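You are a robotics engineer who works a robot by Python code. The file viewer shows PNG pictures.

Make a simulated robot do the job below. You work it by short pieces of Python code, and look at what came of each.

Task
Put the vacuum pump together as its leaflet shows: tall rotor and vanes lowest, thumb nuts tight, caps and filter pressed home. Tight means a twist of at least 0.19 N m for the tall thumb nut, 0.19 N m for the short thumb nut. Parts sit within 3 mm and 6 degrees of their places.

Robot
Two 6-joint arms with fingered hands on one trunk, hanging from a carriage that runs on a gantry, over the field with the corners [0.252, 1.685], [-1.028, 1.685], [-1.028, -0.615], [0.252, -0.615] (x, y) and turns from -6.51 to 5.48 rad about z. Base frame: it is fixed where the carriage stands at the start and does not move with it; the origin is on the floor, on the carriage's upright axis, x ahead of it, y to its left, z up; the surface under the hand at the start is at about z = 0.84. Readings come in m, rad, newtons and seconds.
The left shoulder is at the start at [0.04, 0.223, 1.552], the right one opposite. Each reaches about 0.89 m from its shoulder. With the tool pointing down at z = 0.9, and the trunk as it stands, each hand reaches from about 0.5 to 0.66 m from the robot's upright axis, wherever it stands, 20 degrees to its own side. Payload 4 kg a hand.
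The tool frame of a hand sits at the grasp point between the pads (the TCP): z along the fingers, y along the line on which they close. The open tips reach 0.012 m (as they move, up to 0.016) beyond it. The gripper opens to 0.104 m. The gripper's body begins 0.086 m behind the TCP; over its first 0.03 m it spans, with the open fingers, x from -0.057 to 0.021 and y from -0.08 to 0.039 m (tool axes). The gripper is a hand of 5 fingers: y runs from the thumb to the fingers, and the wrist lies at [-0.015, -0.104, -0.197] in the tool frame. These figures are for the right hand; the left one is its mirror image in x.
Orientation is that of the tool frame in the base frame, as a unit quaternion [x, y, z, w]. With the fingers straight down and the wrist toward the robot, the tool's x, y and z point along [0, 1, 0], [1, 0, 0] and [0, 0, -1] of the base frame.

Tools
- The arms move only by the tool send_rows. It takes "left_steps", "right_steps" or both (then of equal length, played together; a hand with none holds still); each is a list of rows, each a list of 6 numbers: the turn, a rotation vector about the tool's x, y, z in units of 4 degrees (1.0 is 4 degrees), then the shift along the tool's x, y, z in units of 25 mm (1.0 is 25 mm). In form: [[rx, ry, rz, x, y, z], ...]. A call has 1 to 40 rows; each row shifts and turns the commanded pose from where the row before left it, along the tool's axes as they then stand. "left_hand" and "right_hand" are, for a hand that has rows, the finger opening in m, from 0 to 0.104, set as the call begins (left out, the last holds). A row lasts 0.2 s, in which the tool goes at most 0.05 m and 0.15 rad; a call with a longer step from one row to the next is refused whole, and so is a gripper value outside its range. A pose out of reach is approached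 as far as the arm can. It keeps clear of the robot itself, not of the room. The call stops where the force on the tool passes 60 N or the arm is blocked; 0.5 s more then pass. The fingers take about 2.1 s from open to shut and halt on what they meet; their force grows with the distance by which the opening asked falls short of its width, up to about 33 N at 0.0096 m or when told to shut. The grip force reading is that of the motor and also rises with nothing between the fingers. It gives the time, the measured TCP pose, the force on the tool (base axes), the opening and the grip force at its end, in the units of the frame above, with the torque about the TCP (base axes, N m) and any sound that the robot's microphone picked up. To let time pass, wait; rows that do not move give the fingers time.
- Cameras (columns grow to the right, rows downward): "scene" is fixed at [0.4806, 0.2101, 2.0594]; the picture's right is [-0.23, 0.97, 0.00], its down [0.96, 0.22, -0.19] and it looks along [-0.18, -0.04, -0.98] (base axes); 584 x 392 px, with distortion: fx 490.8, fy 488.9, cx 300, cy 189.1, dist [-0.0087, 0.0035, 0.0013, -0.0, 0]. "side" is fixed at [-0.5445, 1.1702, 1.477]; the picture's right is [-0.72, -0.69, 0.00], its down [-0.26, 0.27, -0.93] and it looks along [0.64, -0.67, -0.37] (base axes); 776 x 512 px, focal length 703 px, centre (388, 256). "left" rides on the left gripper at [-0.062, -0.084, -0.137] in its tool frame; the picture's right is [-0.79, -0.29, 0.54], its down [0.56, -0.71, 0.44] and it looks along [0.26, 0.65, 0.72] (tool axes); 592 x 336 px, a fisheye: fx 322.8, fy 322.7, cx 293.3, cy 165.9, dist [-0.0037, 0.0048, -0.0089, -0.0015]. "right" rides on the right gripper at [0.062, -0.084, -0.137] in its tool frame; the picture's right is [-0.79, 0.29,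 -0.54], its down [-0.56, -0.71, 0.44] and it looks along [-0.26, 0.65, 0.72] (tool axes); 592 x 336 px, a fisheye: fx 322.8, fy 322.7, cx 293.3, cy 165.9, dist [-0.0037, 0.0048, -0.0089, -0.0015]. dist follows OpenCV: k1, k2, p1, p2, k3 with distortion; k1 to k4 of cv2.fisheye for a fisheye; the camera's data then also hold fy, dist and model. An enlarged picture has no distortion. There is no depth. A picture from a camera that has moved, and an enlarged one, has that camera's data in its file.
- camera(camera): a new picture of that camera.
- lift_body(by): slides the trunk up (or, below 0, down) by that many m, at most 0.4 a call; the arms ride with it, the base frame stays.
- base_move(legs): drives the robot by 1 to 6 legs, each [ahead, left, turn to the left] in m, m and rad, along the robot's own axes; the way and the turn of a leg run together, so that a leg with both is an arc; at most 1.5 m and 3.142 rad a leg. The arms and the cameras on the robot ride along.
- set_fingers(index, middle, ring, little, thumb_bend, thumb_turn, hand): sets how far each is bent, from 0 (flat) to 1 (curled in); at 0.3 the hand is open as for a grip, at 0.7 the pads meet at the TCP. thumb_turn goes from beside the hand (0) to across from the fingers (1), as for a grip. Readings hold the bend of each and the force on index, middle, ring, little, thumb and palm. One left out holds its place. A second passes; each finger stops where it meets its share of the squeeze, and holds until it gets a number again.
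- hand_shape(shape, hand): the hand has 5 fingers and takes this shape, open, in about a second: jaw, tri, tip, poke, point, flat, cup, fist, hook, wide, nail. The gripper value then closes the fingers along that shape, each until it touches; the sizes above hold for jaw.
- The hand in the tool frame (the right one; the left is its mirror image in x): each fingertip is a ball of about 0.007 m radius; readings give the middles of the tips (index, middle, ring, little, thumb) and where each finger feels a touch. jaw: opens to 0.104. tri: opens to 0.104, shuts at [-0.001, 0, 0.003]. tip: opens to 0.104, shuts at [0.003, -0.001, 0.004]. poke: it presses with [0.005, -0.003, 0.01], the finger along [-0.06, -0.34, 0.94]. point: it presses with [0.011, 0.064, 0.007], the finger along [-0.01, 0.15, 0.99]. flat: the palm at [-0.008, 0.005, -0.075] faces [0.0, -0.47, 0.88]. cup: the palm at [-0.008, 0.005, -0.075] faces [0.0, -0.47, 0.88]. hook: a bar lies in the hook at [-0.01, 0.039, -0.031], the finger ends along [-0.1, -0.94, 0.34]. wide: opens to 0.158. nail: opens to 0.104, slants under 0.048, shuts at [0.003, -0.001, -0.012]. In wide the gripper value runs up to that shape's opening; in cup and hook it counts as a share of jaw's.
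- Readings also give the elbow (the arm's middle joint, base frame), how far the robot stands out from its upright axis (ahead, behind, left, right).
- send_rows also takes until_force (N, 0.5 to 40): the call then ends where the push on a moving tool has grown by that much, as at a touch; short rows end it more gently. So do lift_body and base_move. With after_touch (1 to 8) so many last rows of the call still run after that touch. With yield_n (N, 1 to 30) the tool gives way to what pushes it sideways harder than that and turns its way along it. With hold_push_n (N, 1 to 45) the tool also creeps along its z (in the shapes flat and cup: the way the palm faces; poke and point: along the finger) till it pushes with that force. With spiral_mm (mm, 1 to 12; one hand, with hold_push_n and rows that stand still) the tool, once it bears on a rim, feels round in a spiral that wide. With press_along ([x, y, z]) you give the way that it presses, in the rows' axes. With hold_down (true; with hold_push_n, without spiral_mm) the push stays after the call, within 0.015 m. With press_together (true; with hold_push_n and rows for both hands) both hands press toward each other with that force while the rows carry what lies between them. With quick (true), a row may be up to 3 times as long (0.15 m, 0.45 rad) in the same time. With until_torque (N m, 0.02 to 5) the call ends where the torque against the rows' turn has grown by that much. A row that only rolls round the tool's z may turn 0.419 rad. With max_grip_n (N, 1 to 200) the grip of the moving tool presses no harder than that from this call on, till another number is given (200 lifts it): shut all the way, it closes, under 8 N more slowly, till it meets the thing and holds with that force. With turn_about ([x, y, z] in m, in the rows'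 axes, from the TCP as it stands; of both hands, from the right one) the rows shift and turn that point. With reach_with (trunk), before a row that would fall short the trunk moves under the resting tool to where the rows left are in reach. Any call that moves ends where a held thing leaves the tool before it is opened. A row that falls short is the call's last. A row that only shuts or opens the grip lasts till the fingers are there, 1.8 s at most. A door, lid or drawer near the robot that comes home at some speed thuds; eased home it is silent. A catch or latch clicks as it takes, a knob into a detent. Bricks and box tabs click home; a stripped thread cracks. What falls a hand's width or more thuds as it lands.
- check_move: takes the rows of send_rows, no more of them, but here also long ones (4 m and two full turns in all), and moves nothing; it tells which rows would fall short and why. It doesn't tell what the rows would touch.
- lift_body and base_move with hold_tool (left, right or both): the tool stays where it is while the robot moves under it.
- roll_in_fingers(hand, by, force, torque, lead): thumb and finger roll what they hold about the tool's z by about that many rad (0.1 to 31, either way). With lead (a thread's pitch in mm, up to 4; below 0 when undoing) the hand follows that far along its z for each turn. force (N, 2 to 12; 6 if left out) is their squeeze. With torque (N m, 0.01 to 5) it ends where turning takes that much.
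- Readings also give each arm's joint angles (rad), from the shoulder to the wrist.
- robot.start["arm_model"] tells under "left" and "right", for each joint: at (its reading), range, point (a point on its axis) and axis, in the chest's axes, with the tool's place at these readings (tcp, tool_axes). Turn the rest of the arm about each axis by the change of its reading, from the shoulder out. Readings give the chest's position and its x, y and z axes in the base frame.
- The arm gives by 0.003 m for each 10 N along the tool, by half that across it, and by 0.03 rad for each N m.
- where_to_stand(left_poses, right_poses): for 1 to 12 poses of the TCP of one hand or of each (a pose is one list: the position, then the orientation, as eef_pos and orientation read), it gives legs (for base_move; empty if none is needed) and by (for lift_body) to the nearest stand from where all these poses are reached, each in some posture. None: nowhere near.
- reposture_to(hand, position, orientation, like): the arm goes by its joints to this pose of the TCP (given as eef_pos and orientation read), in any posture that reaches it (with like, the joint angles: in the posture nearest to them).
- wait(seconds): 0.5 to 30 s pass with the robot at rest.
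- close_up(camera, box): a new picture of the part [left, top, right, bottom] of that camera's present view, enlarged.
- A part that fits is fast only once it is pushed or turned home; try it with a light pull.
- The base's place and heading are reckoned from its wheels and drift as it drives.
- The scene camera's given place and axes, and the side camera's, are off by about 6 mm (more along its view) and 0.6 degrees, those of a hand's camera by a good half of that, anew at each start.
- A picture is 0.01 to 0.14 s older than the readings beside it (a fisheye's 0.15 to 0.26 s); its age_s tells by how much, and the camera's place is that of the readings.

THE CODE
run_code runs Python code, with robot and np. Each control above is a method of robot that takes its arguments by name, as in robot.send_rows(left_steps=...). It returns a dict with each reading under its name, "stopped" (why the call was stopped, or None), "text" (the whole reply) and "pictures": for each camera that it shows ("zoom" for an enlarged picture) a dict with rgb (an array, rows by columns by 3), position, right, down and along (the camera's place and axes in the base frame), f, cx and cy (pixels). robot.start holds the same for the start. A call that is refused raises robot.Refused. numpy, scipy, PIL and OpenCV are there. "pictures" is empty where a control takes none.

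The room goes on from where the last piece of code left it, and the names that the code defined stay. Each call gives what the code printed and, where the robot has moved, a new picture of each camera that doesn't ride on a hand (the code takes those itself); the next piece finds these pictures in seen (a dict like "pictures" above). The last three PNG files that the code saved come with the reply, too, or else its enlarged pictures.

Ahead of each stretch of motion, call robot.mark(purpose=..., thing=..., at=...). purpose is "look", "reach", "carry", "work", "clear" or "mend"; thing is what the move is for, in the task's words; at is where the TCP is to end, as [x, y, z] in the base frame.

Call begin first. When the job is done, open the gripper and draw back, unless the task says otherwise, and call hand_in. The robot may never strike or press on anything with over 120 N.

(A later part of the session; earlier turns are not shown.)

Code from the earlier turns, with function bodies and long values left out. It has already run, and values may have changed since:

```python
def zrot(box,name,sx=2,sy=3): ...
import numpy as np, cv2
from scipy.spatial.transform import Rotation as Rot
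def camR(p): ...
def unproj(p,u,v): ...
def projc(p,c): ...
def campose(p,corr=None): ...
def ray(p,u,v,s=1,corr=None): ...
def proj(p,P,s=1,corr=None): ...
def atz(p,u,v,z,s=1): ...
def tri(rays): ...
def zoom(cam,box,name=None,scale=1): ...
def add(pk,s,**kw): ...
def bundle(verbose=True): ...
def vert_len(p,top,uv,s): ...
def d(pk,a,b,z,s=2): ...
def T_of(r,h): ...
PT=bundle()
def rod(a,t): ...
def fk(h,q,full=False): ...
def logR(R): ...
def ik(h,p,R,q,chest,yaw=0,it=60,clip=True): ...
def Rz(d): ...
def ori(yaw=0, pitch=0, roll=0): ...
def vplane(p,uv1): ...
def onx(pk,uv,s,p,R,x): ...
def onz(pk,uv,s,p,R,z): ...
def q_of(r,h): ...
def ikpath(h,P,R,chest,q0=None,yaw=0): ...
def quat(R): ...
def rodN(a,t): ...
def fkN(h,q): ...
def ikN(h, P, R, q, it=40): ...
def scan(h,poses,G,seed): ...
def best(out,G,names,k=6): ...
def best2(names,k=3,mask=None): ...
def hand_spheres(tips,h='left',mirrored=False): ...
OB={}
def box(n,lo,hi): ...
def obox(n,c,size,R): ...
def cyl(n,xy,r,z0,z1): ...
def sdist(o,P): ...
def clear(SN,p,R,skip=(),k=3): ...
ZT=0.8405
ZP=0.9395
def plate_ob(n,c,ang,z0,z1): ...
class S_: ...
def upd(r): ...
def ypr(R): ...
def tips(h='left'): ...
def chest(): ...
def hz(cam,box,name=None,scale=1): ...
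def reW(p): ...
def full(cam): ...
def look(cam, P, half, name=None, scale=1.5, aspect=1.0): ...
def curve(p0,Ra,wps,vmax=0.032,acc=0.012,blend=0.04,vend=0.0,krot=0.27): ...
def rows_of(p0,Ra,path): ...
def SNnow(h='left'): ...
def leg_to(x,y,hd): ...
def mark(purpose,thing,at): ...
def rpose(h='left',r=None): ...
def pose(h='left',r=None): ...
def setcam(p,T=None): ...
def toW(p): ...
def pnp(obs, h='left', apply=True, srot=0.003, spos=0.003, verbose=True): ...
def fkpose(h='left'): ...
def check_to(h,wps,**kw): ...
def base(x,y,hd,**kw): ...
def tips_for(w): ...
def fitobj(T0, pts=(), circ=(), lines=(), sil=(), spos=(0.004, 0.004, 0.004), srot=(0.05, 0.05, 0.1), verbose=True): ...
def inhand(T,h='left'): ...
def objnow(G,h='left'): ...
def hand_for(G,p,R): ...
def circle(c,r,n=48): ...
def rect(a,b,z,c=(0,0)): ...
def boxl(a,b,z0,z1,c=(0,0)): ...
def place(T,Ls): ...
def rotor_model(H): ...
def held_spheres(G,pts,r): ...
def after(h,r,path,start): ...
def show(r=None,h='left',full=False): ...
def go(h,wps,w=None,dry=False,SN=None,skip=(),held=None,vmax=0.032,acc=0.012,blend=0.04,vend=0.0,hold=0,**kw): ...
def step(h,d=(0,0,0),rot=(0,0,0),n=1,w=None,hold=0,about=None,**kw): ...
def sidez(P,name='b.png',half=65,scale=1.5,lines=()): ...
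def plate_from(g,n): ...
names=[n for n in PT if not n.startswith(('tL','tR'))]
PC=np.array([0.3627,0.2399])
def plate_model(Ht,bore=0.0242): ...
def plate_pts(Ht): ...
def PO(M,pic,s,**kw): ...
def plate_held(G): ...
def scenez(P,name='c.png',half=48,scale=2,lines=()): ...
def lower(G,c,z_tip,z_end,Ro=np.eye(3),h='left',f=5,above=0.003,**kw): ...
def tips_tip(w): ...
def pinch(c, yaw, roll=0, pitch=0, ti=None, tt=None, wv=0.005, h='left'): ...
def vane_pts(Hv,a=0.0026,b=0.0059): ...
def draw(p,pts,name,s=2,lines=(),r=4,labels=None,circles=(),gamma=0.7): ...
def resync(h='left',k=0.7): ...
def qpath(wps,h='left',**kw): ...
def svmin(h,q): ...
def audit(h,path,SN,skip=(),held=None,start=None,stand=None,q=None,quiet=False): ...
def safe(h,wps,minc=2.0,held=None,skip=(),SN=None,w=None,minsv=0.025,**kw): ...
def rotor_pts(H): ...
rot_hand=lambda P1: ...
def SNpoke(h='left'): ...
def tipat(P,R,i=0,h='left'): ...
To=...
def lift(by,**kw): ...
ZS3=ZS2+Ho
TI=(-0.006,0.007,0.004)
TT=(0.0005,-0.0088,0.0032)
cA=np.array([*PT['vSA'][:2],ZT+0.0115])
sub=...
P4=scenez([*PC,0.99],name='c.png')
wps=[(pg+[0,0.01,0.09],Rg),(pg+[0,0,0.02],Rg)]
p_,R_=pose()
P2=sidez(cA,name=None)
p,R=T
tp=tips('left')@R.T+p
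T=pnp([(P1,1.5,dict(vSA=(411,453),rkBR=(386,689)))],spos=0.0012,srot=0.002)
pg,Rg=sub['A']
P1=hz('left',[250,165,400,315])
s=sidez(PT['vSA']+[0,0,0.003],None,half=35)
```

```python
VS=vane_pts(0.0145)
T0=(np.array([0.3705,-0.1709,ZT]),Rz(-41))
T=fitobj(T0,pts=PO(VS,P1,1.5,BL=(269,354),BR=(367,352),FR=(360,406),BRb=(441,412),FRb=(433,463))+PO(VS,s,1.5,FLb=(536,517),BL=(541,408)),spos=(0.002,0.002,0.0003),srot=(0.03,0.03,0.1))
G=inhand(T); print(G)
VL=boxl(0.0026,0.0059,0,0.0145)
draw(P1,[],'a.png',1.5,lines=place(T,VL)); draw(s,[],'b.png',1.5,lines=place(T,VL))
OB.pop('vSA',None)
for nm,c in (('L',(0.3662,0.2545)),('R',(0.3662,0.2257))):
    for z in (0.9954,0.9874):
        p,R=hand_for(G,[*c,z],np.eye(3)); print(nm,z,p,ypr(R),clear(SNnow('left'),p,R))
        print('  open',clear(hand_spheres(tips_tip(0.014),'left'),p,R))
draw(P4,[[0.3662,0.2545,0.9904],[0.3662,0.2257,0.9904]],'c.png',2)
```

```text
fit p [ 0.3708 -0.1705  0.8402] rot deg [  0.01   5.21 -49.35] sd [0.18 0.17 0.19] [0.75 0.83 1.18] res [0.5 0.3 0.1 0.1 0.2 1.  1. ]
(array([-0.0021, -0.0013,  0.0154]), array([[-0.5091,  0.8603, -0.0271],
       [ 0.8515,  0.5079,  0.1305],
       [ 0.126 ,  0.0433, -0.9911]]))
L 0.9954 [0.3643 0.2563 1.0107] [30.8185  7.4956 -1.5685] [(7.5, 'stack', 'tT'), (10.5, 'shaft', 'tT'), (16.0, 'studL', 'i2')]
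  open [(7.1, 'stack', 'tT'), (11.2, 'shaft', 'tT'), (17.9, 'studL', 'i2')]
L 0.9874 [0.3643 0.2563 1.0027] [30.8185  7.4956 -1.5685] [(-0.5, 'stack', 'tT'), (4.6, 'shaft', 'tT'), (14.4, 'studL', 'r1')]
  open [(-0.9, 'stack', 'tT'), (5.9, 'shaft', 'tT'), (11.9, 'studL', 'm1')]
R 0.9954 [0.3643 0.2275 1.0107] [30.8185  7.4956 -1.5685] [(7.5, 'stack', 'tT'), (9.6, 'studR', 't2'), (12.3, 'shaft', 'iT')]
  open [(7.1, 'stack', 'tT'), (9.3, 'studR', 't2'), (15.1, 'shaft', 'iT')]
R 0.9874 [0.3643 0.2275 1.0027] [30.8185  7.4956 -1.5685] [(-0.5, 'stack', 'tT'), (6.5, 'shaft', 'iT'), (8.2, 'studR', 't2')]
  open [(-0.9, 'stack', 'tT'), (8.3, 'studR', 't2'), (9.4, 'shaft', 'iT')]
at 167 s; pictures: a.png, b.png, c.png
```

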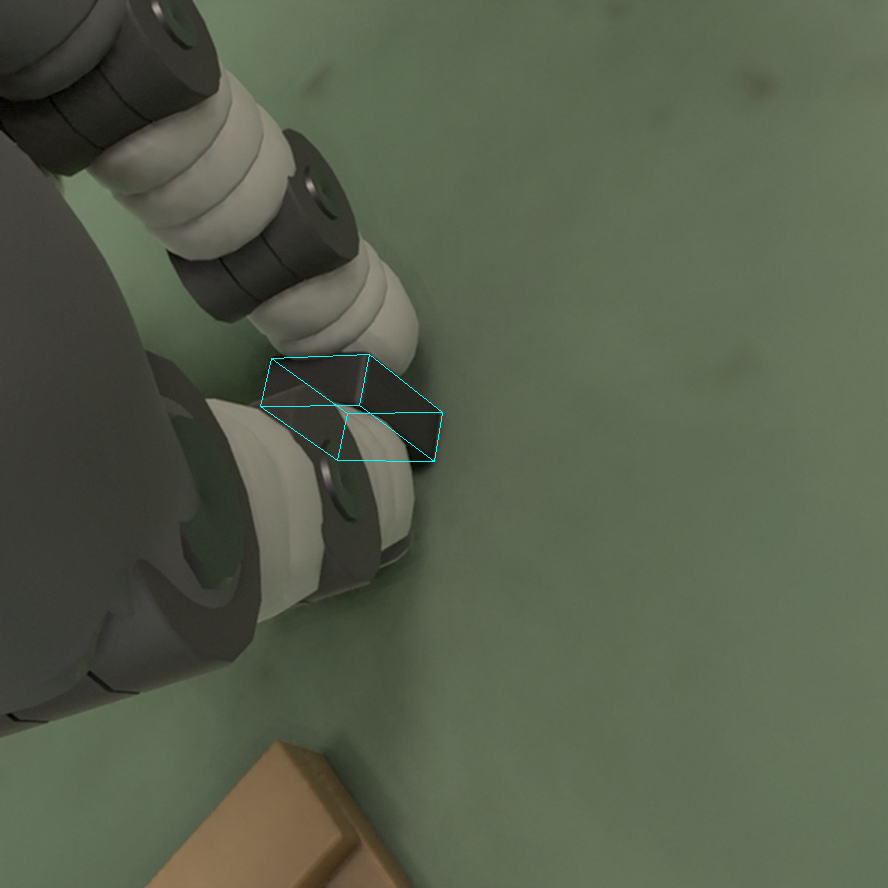

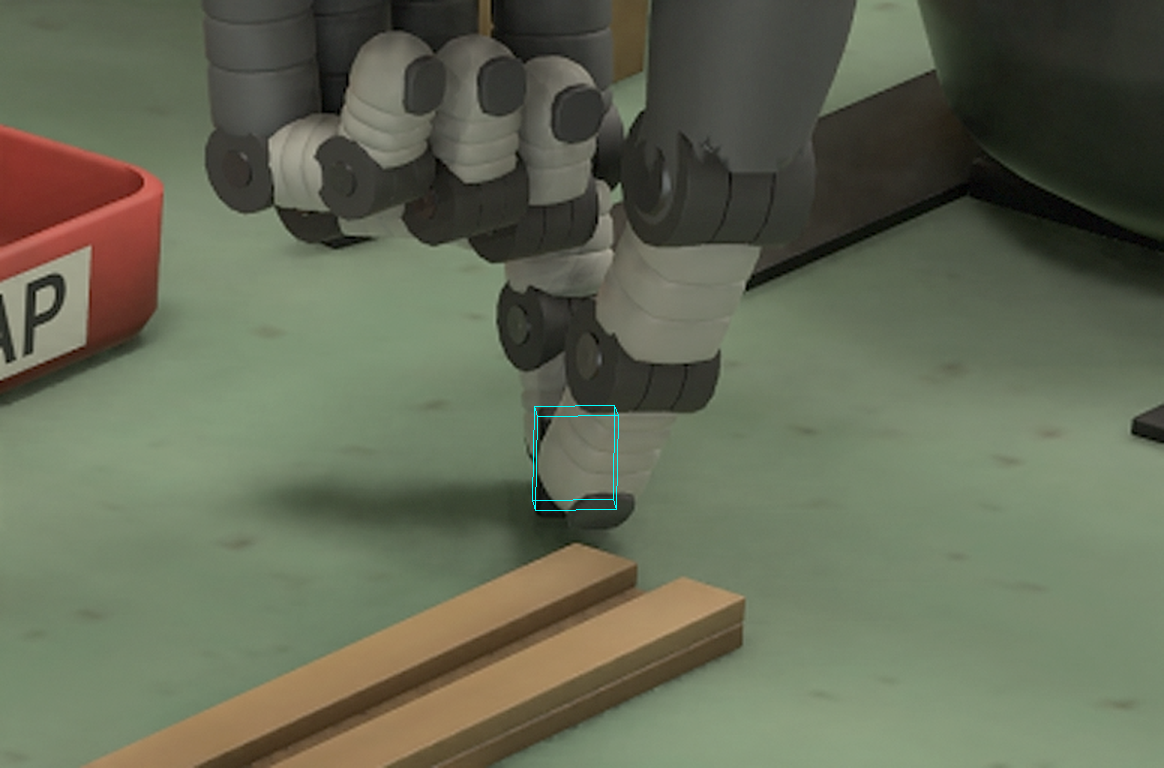

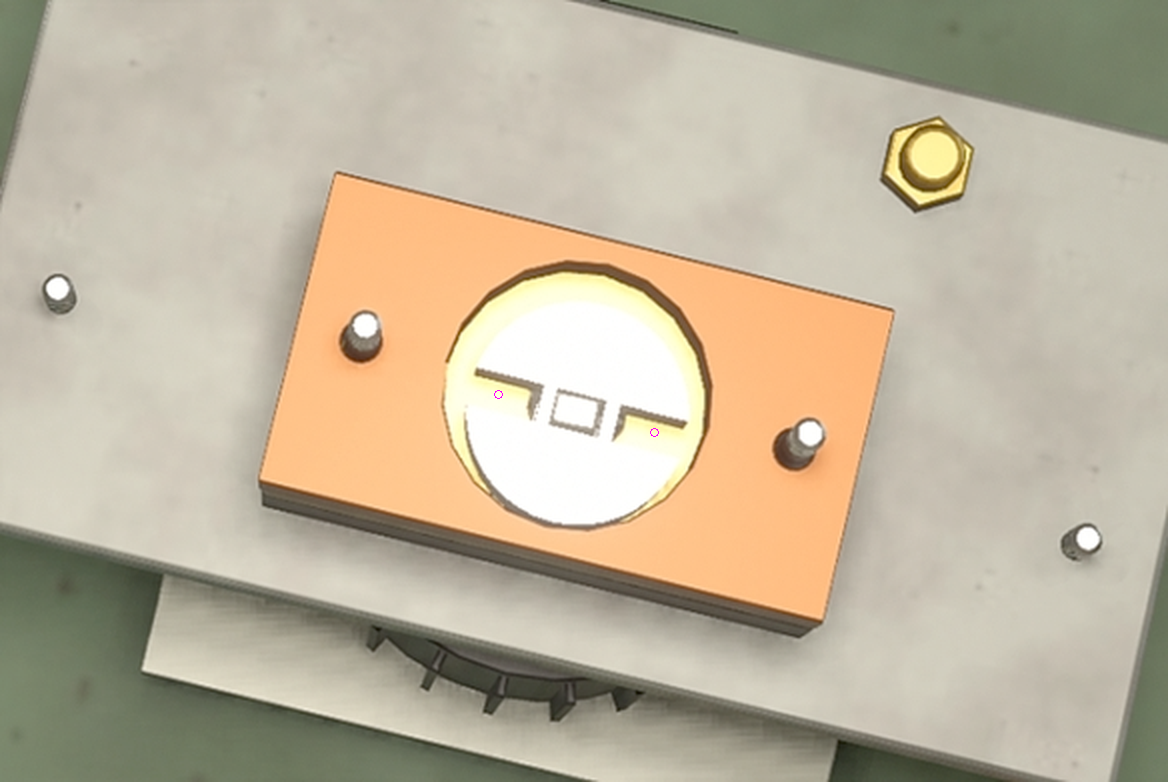

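```python
cL=np.array([0.3662,0.2543]); cR=np.array([0.3662,0.2259]); ZR=0.9904
p0,R0_=pose('left')
Rv=Rz(-3)@rod([0,1,0],np.radians(2))
pa,Ra=hand_for(G,[*cL,ZR+0.005],Rv)
Rm=Rot.from_rotvec(0.75*logR(Ra@R0_.T)).as_matrix()@R0_
held=held_spheres(G,[(0,y,z) for y in(-0.003,0.003) for z in(0.003,0.011)],0.0035)
wps=[(p0+[0,0.003,0.05],R0_),([0.36,0.10,1.05],Rm),(pa+[0,0,0.043],Ra),(pa,Ra)]
mark('carry','short vane',pa)
r=safe('left',wps,held=held,blend=[0.04,0.06,0.022],hold=2,minc=3)
P1=hz('left',[250,165,400,315]); To=objnow(G)
s=sidez([*cL,ZR+0.005],None,half=33)
L=place(To,VL)+place((np.array([0.3661,0.2401,ZR-0.015]),np.eye(3)),rotor_model(0.015)[1:])
draw(P1,[PT['tallR'],PT['tallL']],'a.png',1.5,lines=L); draw(s,[],'b.png',1.5,lines=L)
```

```text
rows 21 ik err 0.0000 margin 0.51 dq 0.13 sv 0.023@14 clear [(1.6, 'table', 'held', 0), (4.0, 'stack', 'held', 20), (7.0, 'shaft', 'held', 20), (16.3, 'studL', 'held', 19)] arm (156.4, 'nutS1', 'arm')
Traceback (most recent call last):
  File "code98", line 9, in <module>
    r=safe('left',wps,held=held,blend=[0.04,0.06,0.022],hold=2,minc=3)
RuntimeError: not moved: (1.6, 'table', 'held', 0) every row is in reach
at 167 s; pictures: scene, side
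```

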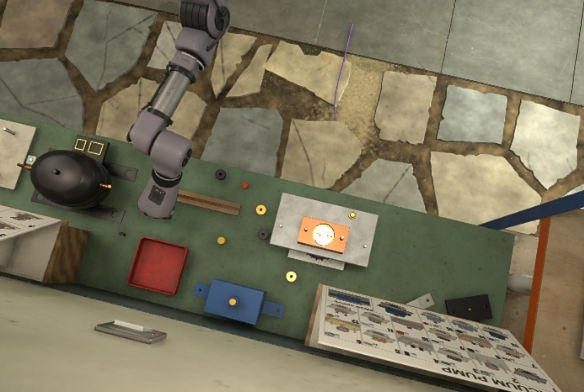

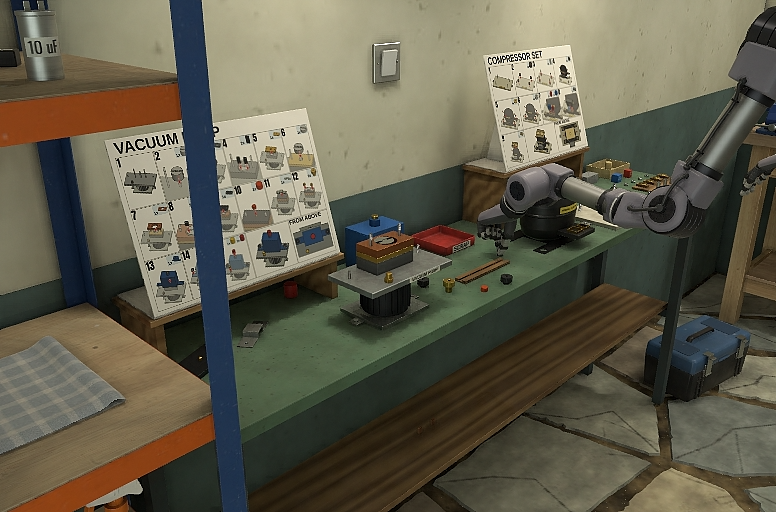

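```python
mark('carry','short vane',pa)
r=safe('left',wps,held=held,blend=[0.04,0.06,0.022],hold=2,minc=1,minsv=0.02)
P1=hz('left',[250,165,400,315]); To=objnow(G)
s=sidez([*cL,ZR+0.005],None,half=33)
L=place(To,VL)+place((np.array([0.3661,0.2401,ZR-0.015]),np.eye(3)),rotor_model(0.015)[1:])
draw(P1,[PT['tallR'],PT['tallL']],'a.png',1.5,lines=L); draw(s,[],'b.png',1.5,lines=L); draw(P1,[],'c.png',1.5)
```

```text
rows 21 ik err 0.0000 margin 0.51 dq 0.13 sv 0.023@14 clear [(1.6, 'table', 'held', 0), (4.0, 'stack', 'held', 20), (7.0, 'shaft', 'held', 20), (16.3, 'studL', 'held', 19)] arm (156.4, 'nutS1', 'arm')
t 171.8 stop  | p [0.3658 0.2565 1.0119] ypr [27.38  5.78 -0.24] F [-0.5, 0.2, -0.5] M [-0.06, -0.04, 0.0] w 0.0 ff [6.7, 0.0, 0.1, 0.1, 6.7, 0.1]
  extra {'left_mean force': [0.17, -0.1, -0.12], 'left_touch': [[-0.0041, 0.0007, 0.0039], None, None, None, [-0.0015, -0.0043, 0.003]]}
  cur [0.3649 0.2561 1.0108] reading-cur mm [0.9 0.4 1.1] deg [ 0.27  0.13 -0.29]
at 172 s; pictures: scene, side, a.png, b.png, c.png
```

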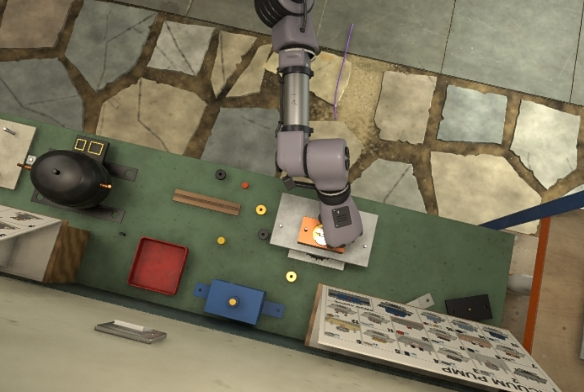

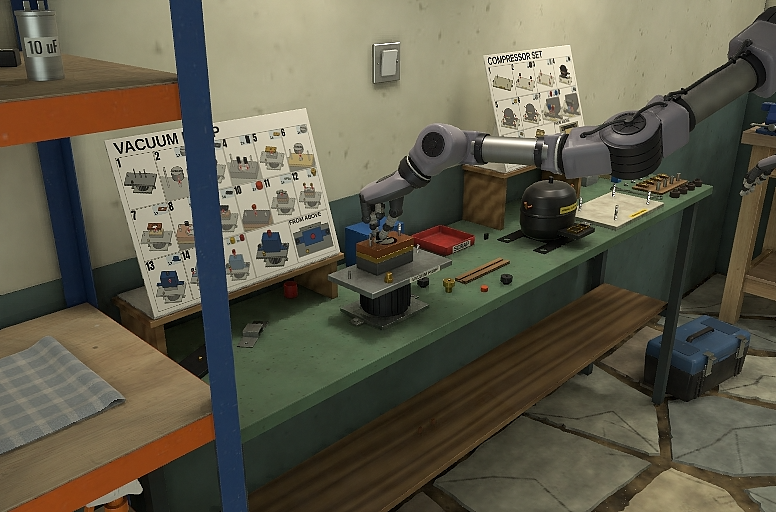

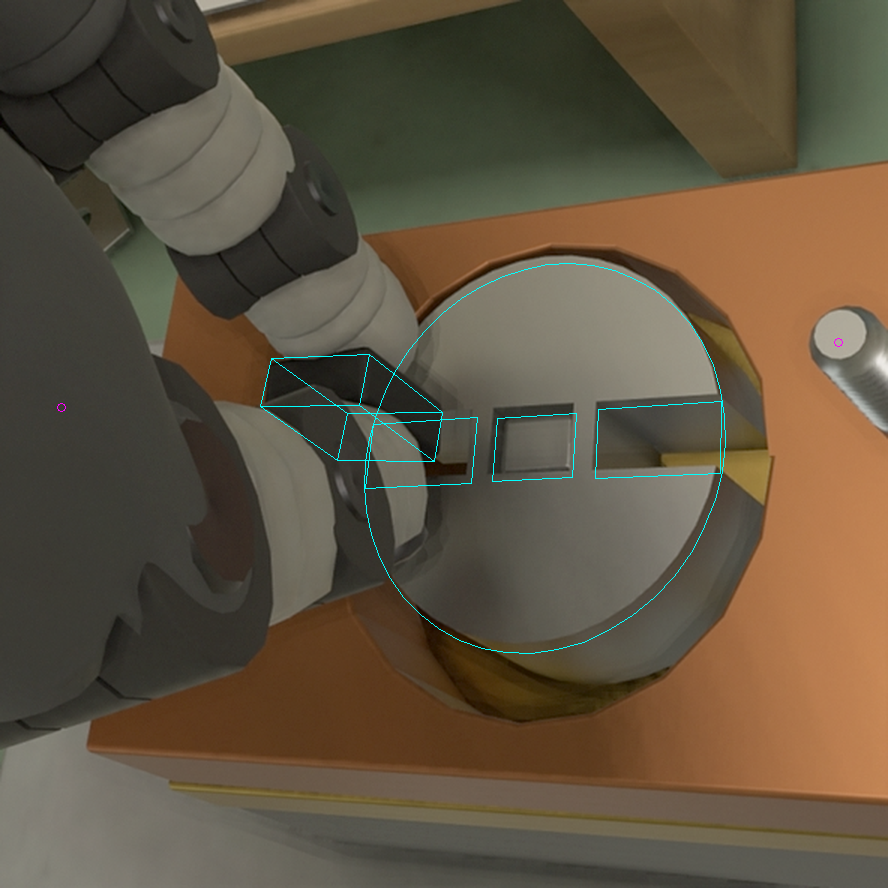

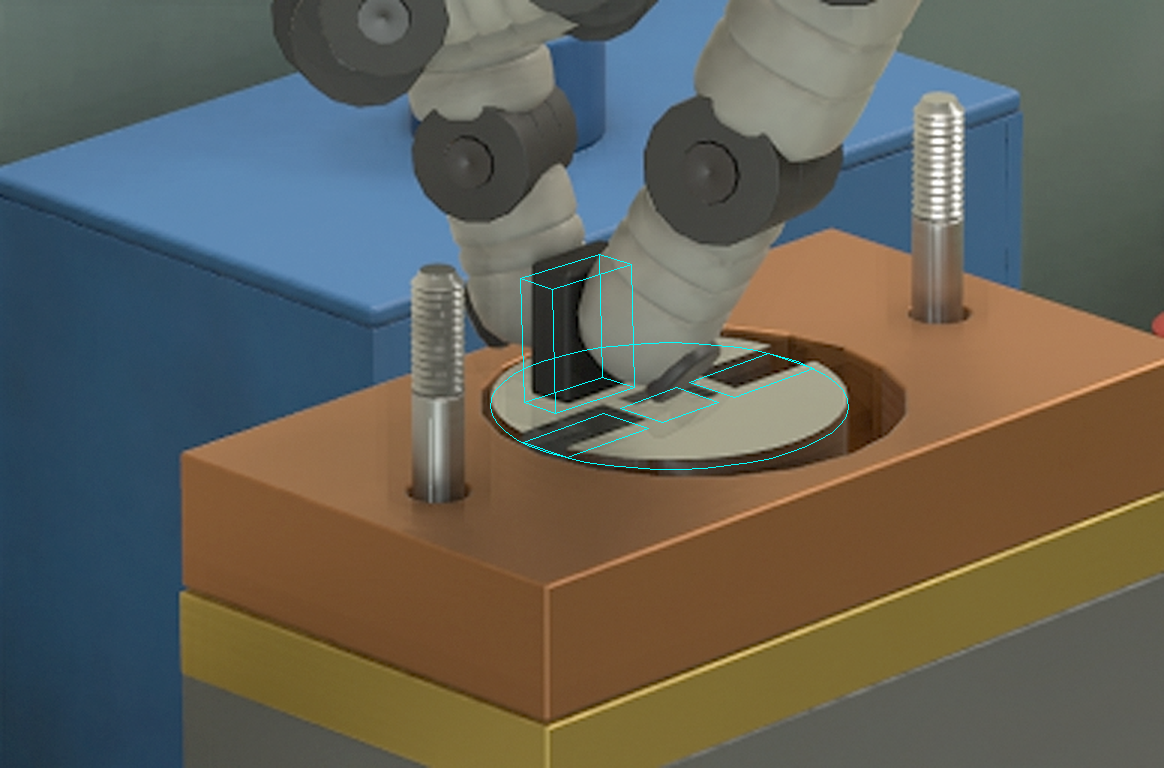

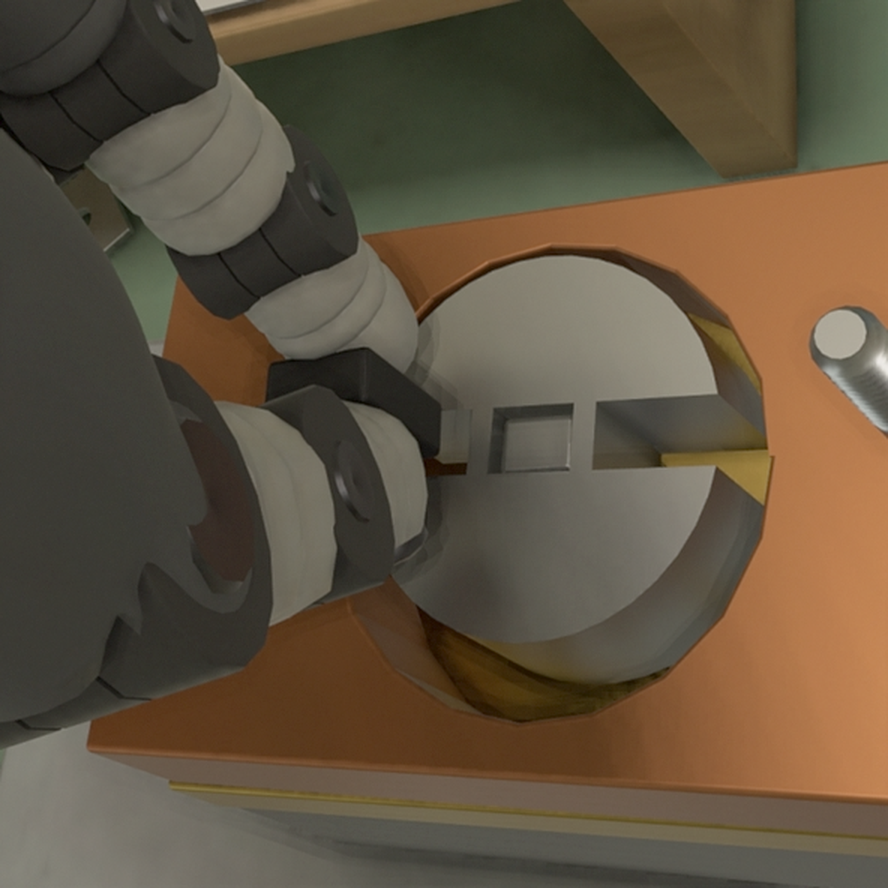

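```python
s2=sidez([0.366,0.252,ZR+0.006],None,half=16)
draw(s2,[],'b.png',1.5)
PT['oFL2']=np.array([0.3342,0.2917,ZS3])
T=pnp([(P1,1.5,dict(tallR=(840,334),oFL2=(88,748)))],spos=0.0015,srot=0.002,apply=False)
q=dict(P1); setcam(q,T)
for n,uv in dict(Rbi=(596,401),Rfi=(593,469),Rbo=(717,394),Rfo=(716,465),Lbi=(471,409),Lfi=(466,475)).items(): print(n,atz(q,*uv,ZR,1.5))
for n,uv in dict(FL=(548,586),BL=(183,454),BR=(833,229)).items(): print(n,atz(s,*uv,ZS3,1.5))
```

```text
pnp shift mm [-0.96  0.02  0.57] deg [0.01 0.01 0.  ] vs reading [-1.8 -0.4 -0.5] [-0.26 -0.13  0.3 ] [('tallR', 0.05), ('oFL2', 0.07)]
Rbi [0.3698 0.2339 0.9904]
Rfi [0.3628 0.2338 0.9904]
Rbo [0.3697 0.2212 0.9904]
Rfo [0.3627 0.2211 0.9904]
Lbi [0.3699 0.2482 0.9904]
Lfi [0.3628 0.2481 0.9904]
FL [0.3359 0.2898 0.9909]
BL [0.3931 0.2897 0.9909]
BR [0.3922 0.1861 0.9909]
at 172 s; pictures: b.png
```

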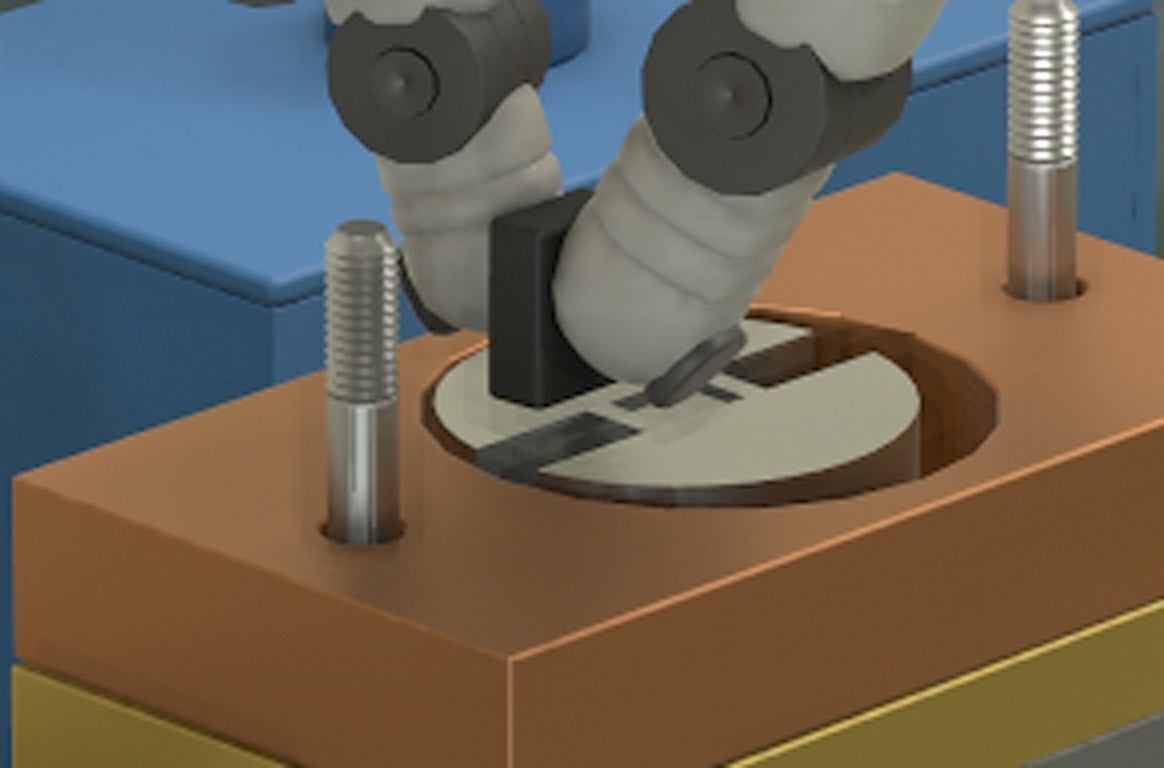

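```python
for z in (0.9909,0.9915,0.992):
    print(z,[np.round(atz(s2,*uv,z,1.5)[:2],4) for uv in ((511,659),(14,477),(897,172))], [np.round(atz(P4,*uv,z,2)[:2],4) for uv in ((894,310),(823,620),(259,481))])
ZS3=0.9918
PT['oFL2']=np.r_[atz(s2,511,659,ZS3,1.5)]
T=pnp([(P1,1.5,dict(tallR=(840,334),oFL2=(88,748)))],spos=0.0015,srot=0.002)
for n,a,b in (('Lfi',(466,475),(643,431)),('Lbi',(471,409),(593,411)),('Rfi',(593,469),(768,388)),('Rbo',(717,394),(813,331)),('Rfo',(716,465),(876,352))):
    print(n,tri([ray(P1,*a,1.5),ray(s2,*b,1.5)]))
To=fitobj(objnow(G),pts=PO(VS,P1,1.5,BL=(270,362),BR=(369,347),FR=(362,403),BRb=(442,405),FRb=(437,458))+PO(VS,s2,1.5,FLb=(539,409),BLb=(490,393),BL=(490,218),FL=(539,235),BR=(583,187)),spos=(0.002,0.002,0.002),srot=(0.1,0.1,0.2))
draw(P1,[],'a.png',1.5,lines=place(To,VL)); draw(s2,[],'b.png',1.5,lines=place(To,VL))
```

```text
0.9909 [array([0.3359, 0.2899]), array([0.3935, 0.2894]), array([0.3925, 0.186 ])] [array([0.3346, 0.2915]), array([0.3917, 0.2912]), array([0.3915, 0.1876])]
0.9915 [array([0.3348, 0.2909]), array([0.3924, 0.2905]), array([0.3914, 0.1873])] [array([0.3347, 0.2914]), array([0.3918, 0.2912]), array([0.3916, 0.1876])]
0.992 [array([0.3339, 0.2918]), array([0.3914, 0.2914]), array([0.3904, 0.1883])] [array([0.3347, 0.2914]), array([0.3918, 0.2912]), array([0.3916, 0.1876])]
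pnp shift mm [-0.94  0.01  0.98] deg [ 0.03  0.   -0.03] vs reading [-1.8 -0.4 -0.1] [-0.23 -0.13  0.26] [('tallR', 0.2), ('oFL2', 0.2)]
Lfi (array([0.3626, 0.2476, 0.9917]), [np.float64(0.07), np.float64(0.07)])
Lbi (array([0.3691, 0.2473, 0.9919]), [np.float64(0.36), np.float64(0.36)])
Rfi (array([0.3624, 0.2332, 0.9918]), [np.float64(0.1), np.float64(0.1)])
Rbo (array([0.3692, 0.2207, 0.9917]), [np.float64(0.08), np.float64(0.08)])
Rfo (array([0.3622, 0.2207, 0.9917]), [np.float64(0.18), np.float64(0.18)])
fit p [0.3652 0.254  0.9971] rot deg [1.09 1.44 1.62] sd [0.13 0.16 0.1 ] [0.67 0.64 0.83] res [0.2 0.2 0.3 0.2 0.3 0.3 0.2 0.4 0.2 0.6]
at 172 s; pictures: a.png, b.png
```

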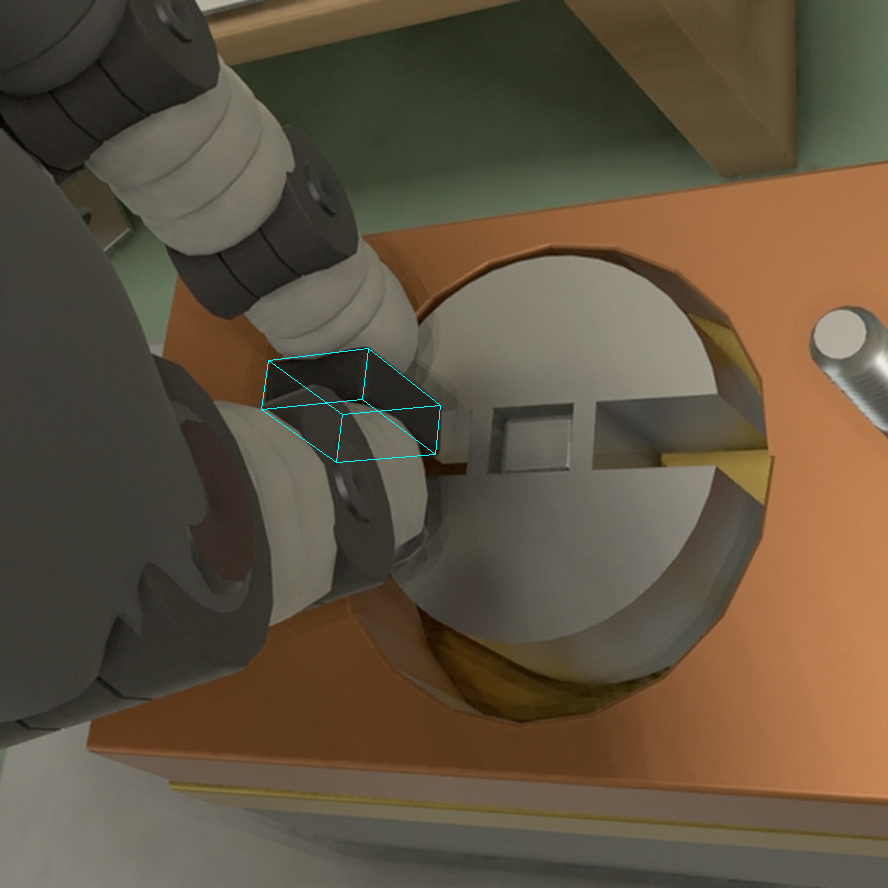

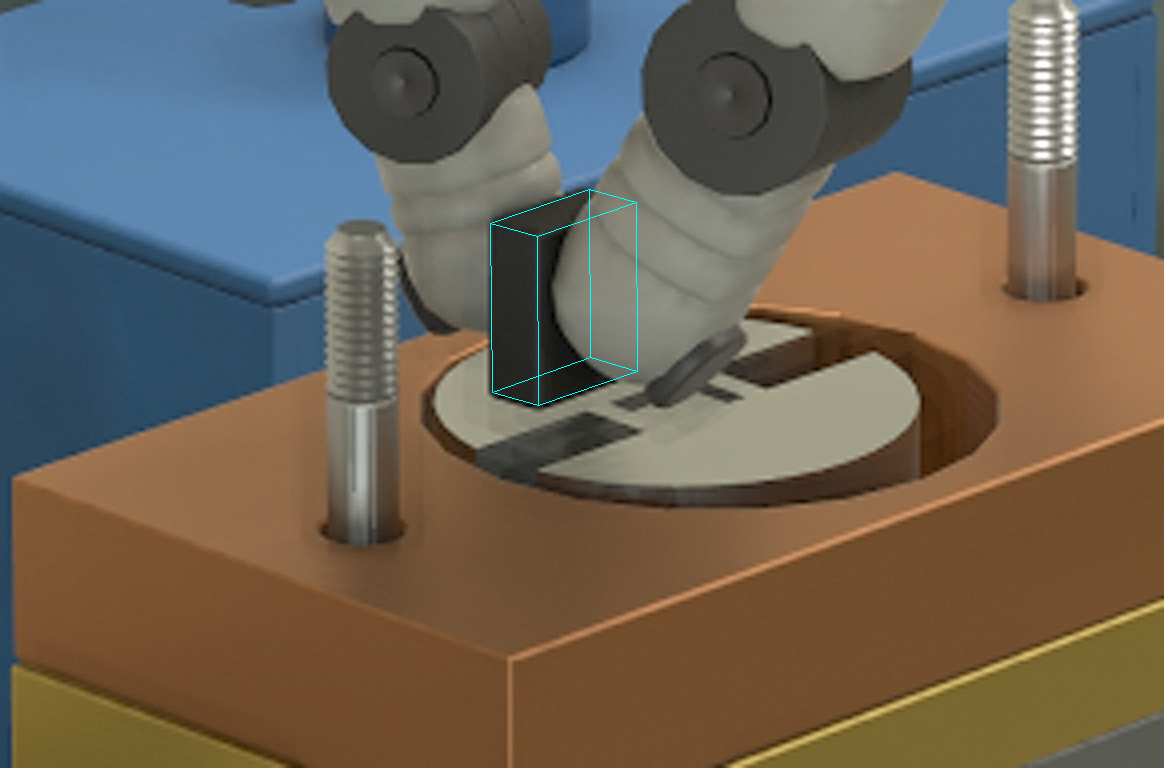

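```python
ZR=0.9917; cL=np.array([0.3660,0.2544]); cR=np.array([0.3658,0.2261])
PT['s2Lfi']=np.array([0.3626,0.2475,ZR]); PT['s2Lbi']=np.array([0.3695,0.2474,ZR]); PT['s2Rfi']=np.array([0.3624,0.2332,ZR]); PT['s2Rbi']=np.array([0.3693,0.2332,ZR]); PT['s2Rbo']=np.array([0.3692,0.2207,ZR]); PT['s2Rfo']=np.array([0.3622,0.2207,ZR])
box('stack',[0.3342,0.188,ZP],[0.3916,0.2917,ZS3])
G=inhand(To); GA=G
pa,Ra=hand_for(G,[*cL,ZR+0.002],Rz(-0.5)); pb,_=hand_for(G,[*cL,ZR-0.003],Rz(-0.5))
print(clear(SNnow('left'),pb,Ra))
mark('carry','short vane',pb)
r=go('left',[(pa,Ra),(pb,Ra)],vmax=0.002,acc=0.002,blend=0.001,until_force=3)
print(objnow(G)[0])
P1=hz('left',[250,165,400,315]); s2=sidez([0.366,0.252,ZR+0.006],None,half=16)
draw(P1,[],'a.png',1.5,lines=place(objnow(G),VL)); draw(s2,[],'b.png',1.5,lines=place(objnow(G),VL))
```

```text
[(-1.1, 'stack', 'tT'), (5.4, 'shaft', 'tT'), (14.9, 'studL', 'r1')]
t 174.6 stop stopped in row 11 (left hand): the force on the tool changed by as much as was asked; the commanded pose now lies on the row's line, as far along as t | p [0.3652 0.2566 1.0071] ypr [25.56  6.57 -1.82] F [-0.6, -0.2, 1.5] M [-0.05, 0.01, 0.02] w 0.0 ff [6.4, 0.0, 0.0, 0.0, 8.1, 0.0]
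  extra {'left_touch': [[-0.0042, 0.0012, 0.0045], None, None, None, [-0.0017, -0.0059, 0.0057]]}
  cur [0.3645 0.2568 1.0071] reading-cur mm [ 0.7 -0.2  0. ] deg [ 0.27  0.13 -0.14]
[0.366  0.2544 0.9925]
at 175 s; pictures: scene, side, a.png, b.png
```

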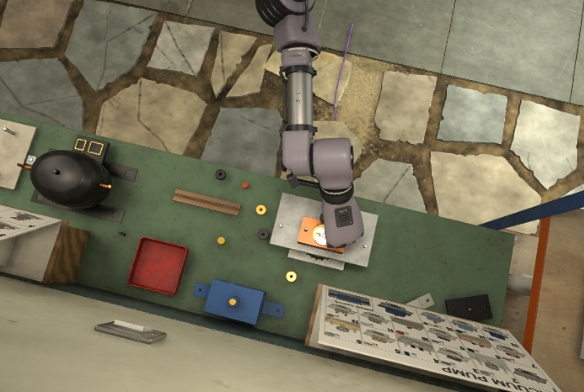

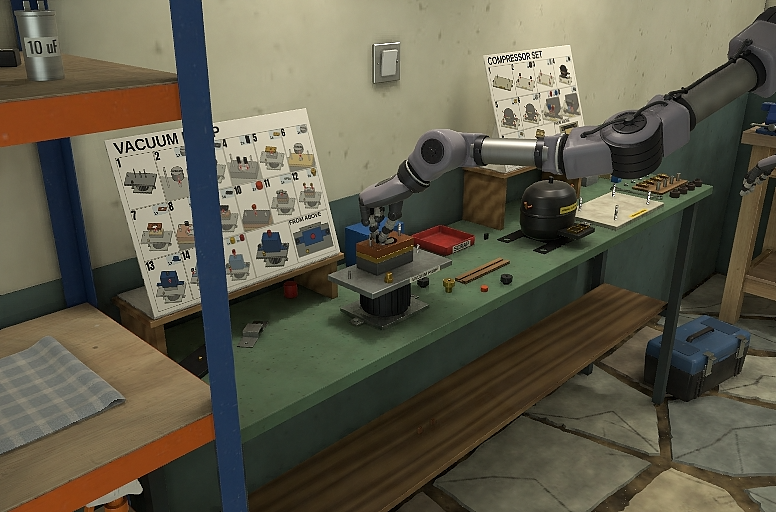

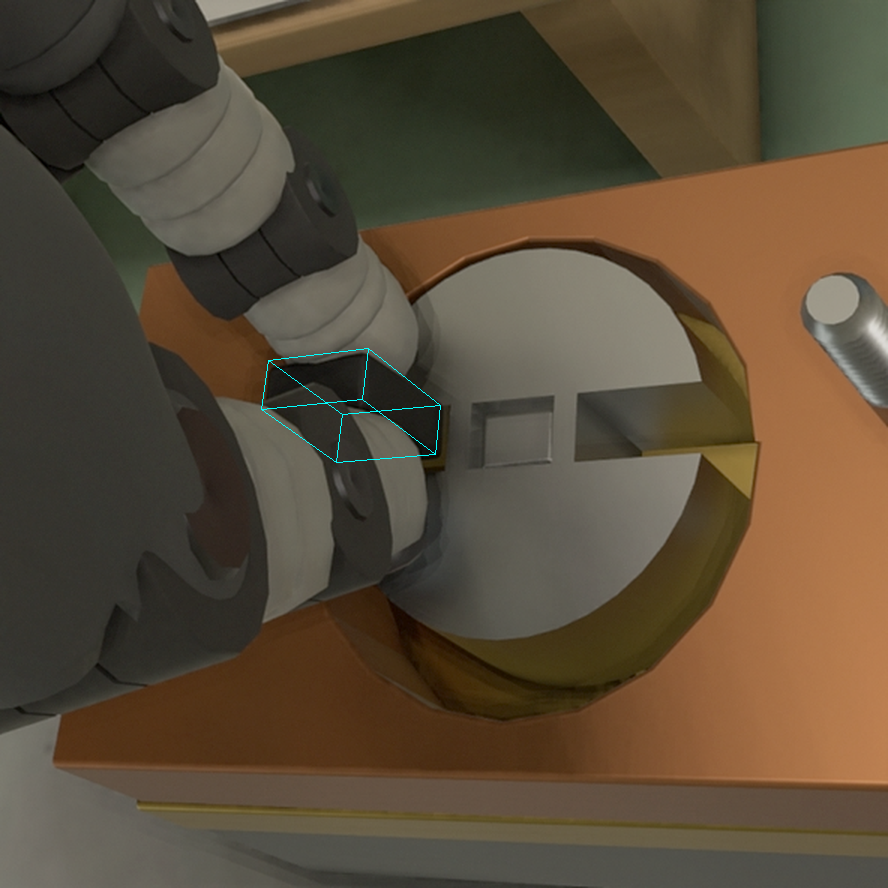

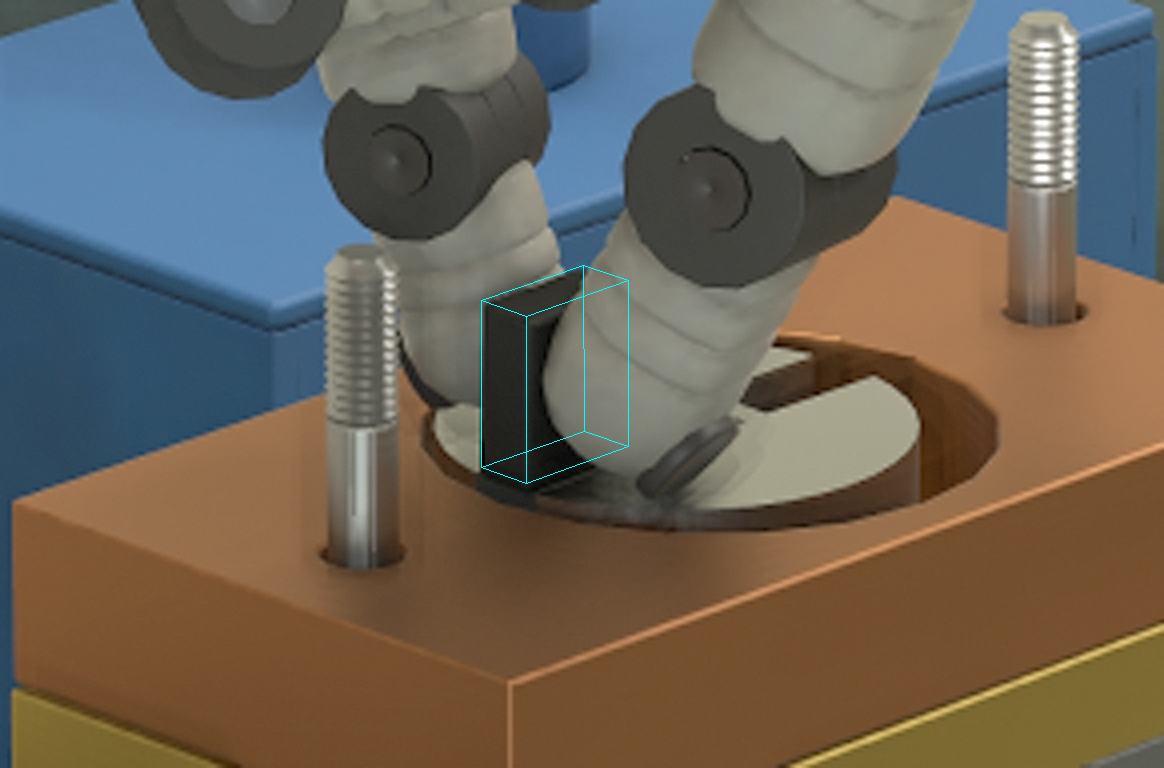

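```python
T=pnp([(P1,1.5,dict(tallR=(832,300),oFL2=(55,764),s2Rfi=(575,461),s2Rbi=(577,392),s2Rbo=(702,381),s2Rfo=(701,452),s2Lbi=(451,405),s2Lfi=(446,470)))],spos=0.0015,srot=0.002)
p,R=pose('left')
o,d_=ray(s2,652,498,1.5)
for z in (ZR,ZR+0.001,ZR+0.002,ZR+0.003):
    q=o+d_*(z-o[2])/d_[2]; print(z,q,R.T@(q-p), proj(P1,q,1.5))
print(tips('left')[[0,4]])
To=fitobj(objnow(G),pts=PO(VS,P1,1.5,BL=(270,360),BR=(368,349),FR=(362,402),BRb=(442,406),FRb=(436,457))+PO(VS,s2,1.5,FLb=(527,489),BLb=(481,473),BL=(481,298),FL=(528,316),BR=(579,267)),spos=(0.002,0.002,0.002),srot=(0.1,0.1,0.2))
draw(P1,[],'a.png',1.5)
P2=hz('left',[295,215,355,275]); draw(P2,[],'c.png',1.5)
s3=sidez([0.364,0.255,ZR+0.002],None,half=8); draw(s3,[],'b.png',1)
```

```text
pnp shift mm [ 0.55 -0.36  0.1 ] deg [ 0.03  0.01 -0.04] vs reading [-0.2 -0.1  0.1] [-0.25 -0.13  0.1 ] [('tallR', 0.08), ('oFL2', 0.24), ('s2Rfi', 0.11), ('s2Rbi', 0.18), ('s2Rbo', 0.13), ('s2Rfo', 0.07), ('s2Lbi', 0.04), ('s2Lfi', 0.09)]
0.9917 [0.3553 0.2541 0.9917] [ 0.0026 -0.0115  0.0142] [381.5322 545.53  ]
0.9927 [0.3534 0.256  0.9927] [ 0.005  -0.0123  0.013 ] [358.5037 561.4743]
0.9937 [0.3516 0.2578 0.9937] [ 0.0075 -0.013   0.0118] [335.2894 577.5471]
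0.9947 [0.3498 0.2597 0.9947] [ 0.0099 -0.0137  0.0106] [311.8872 593.7501]
[[-0.0059  0.005   0.0042]
 [-0.0003 -0.0102  0.0034]]
fit p [0.3664 0.2542 0.9922] rot deg [-0.06  0.47  0.39] sd [0.13 0.15 0.1 ] [0.66 0.62 0.83] res [0.4 0.2 0.3 0.2 0.1 0.4 0.3 0.4 0.3 0.1]
at 175 s; pictures: a.png, c.png, b.png
```

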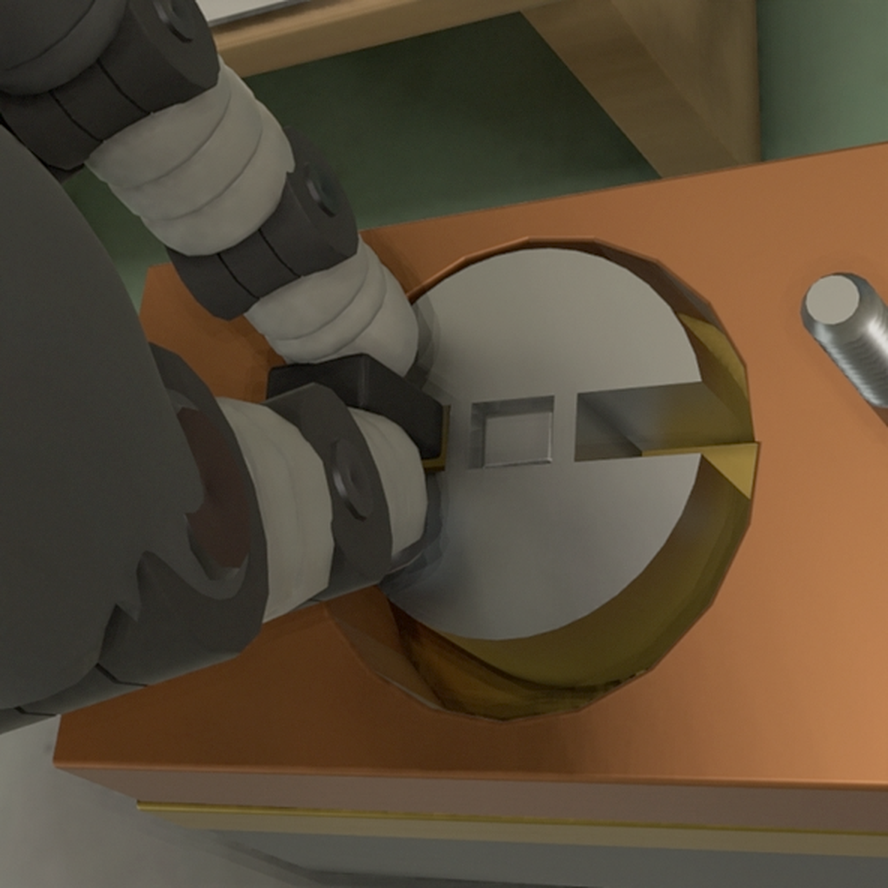

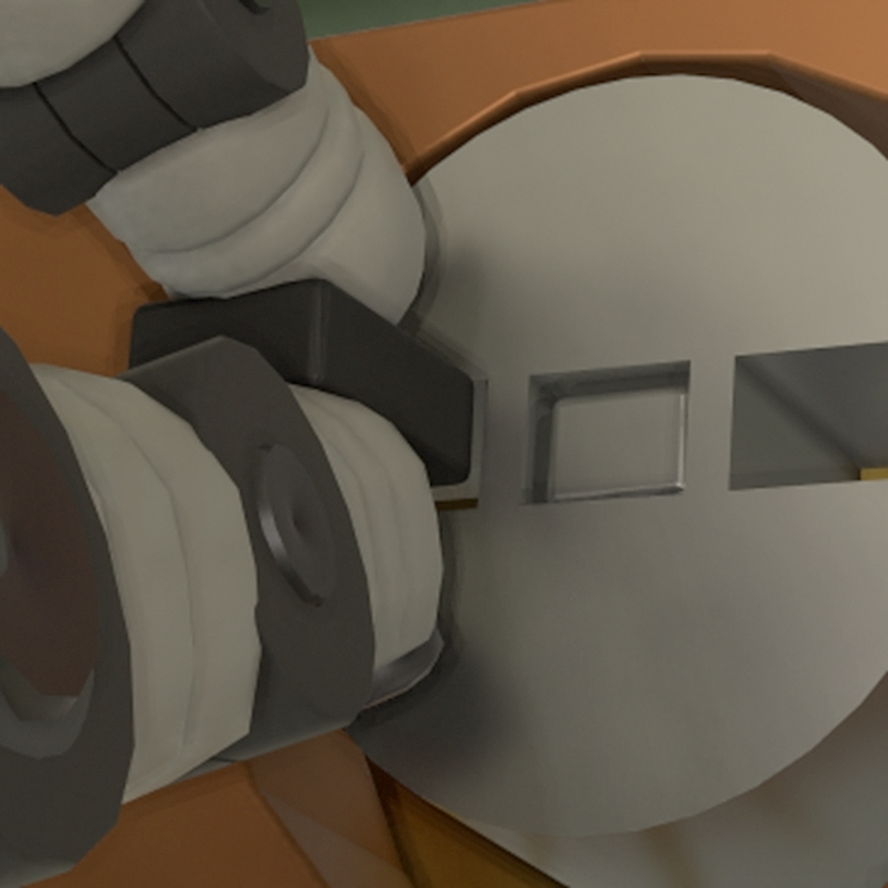

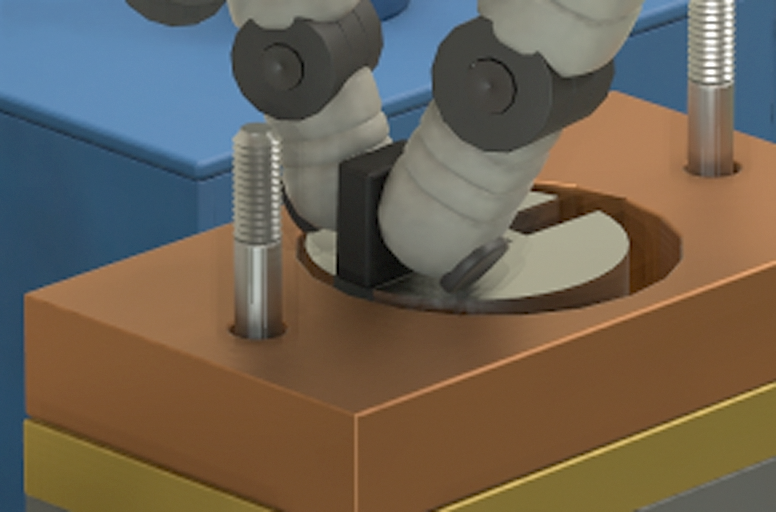

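```python
G=inhand(To)
mark('carry','short vane',pose('left')[0]+[0.001,0,-0.001])
r=step('left',d=(-0.0005,0.0001,-0.0011),rot=(0,5.5,0),n=2,about=To[0],hold=1)
P2=hz('left',[295,215,355,275]); draw(P2,[],'c.png',1.5)
s3=sidez([0.364,0.255,ZR+0.002],None,half=16); draw(s3,[],'b.png',1.5)
print(tips('left')[[0,4]])
```

```text
t 175.4 stop  | p [0.3669 0.2562 1.0056] ypr [25.41  1.66  0.37] F [0.2, -0.8, 2.0] M [-0.04, 0.07, 0.04] w 0.0 ff [6.6, 0.0, 0.0, 0.1, 9.2, 0.1]
  extra {'left_touch': [[-0.0038, 0.0008, 0.0044], None, None, None, [-0.002, -0.0067, 0.0058]]}
  cur [0.3659 0.2566 1.0062] reading-cur mm [ 1.  -0.4 -0.6] deg [ 0.1 -0.  -0.1]
[[-0.0059  0.0042  0.0046]
 [-0.0003 -0.0102  0.0034]]
at 175 s; pictures: scene, side, c.png, b.png
```

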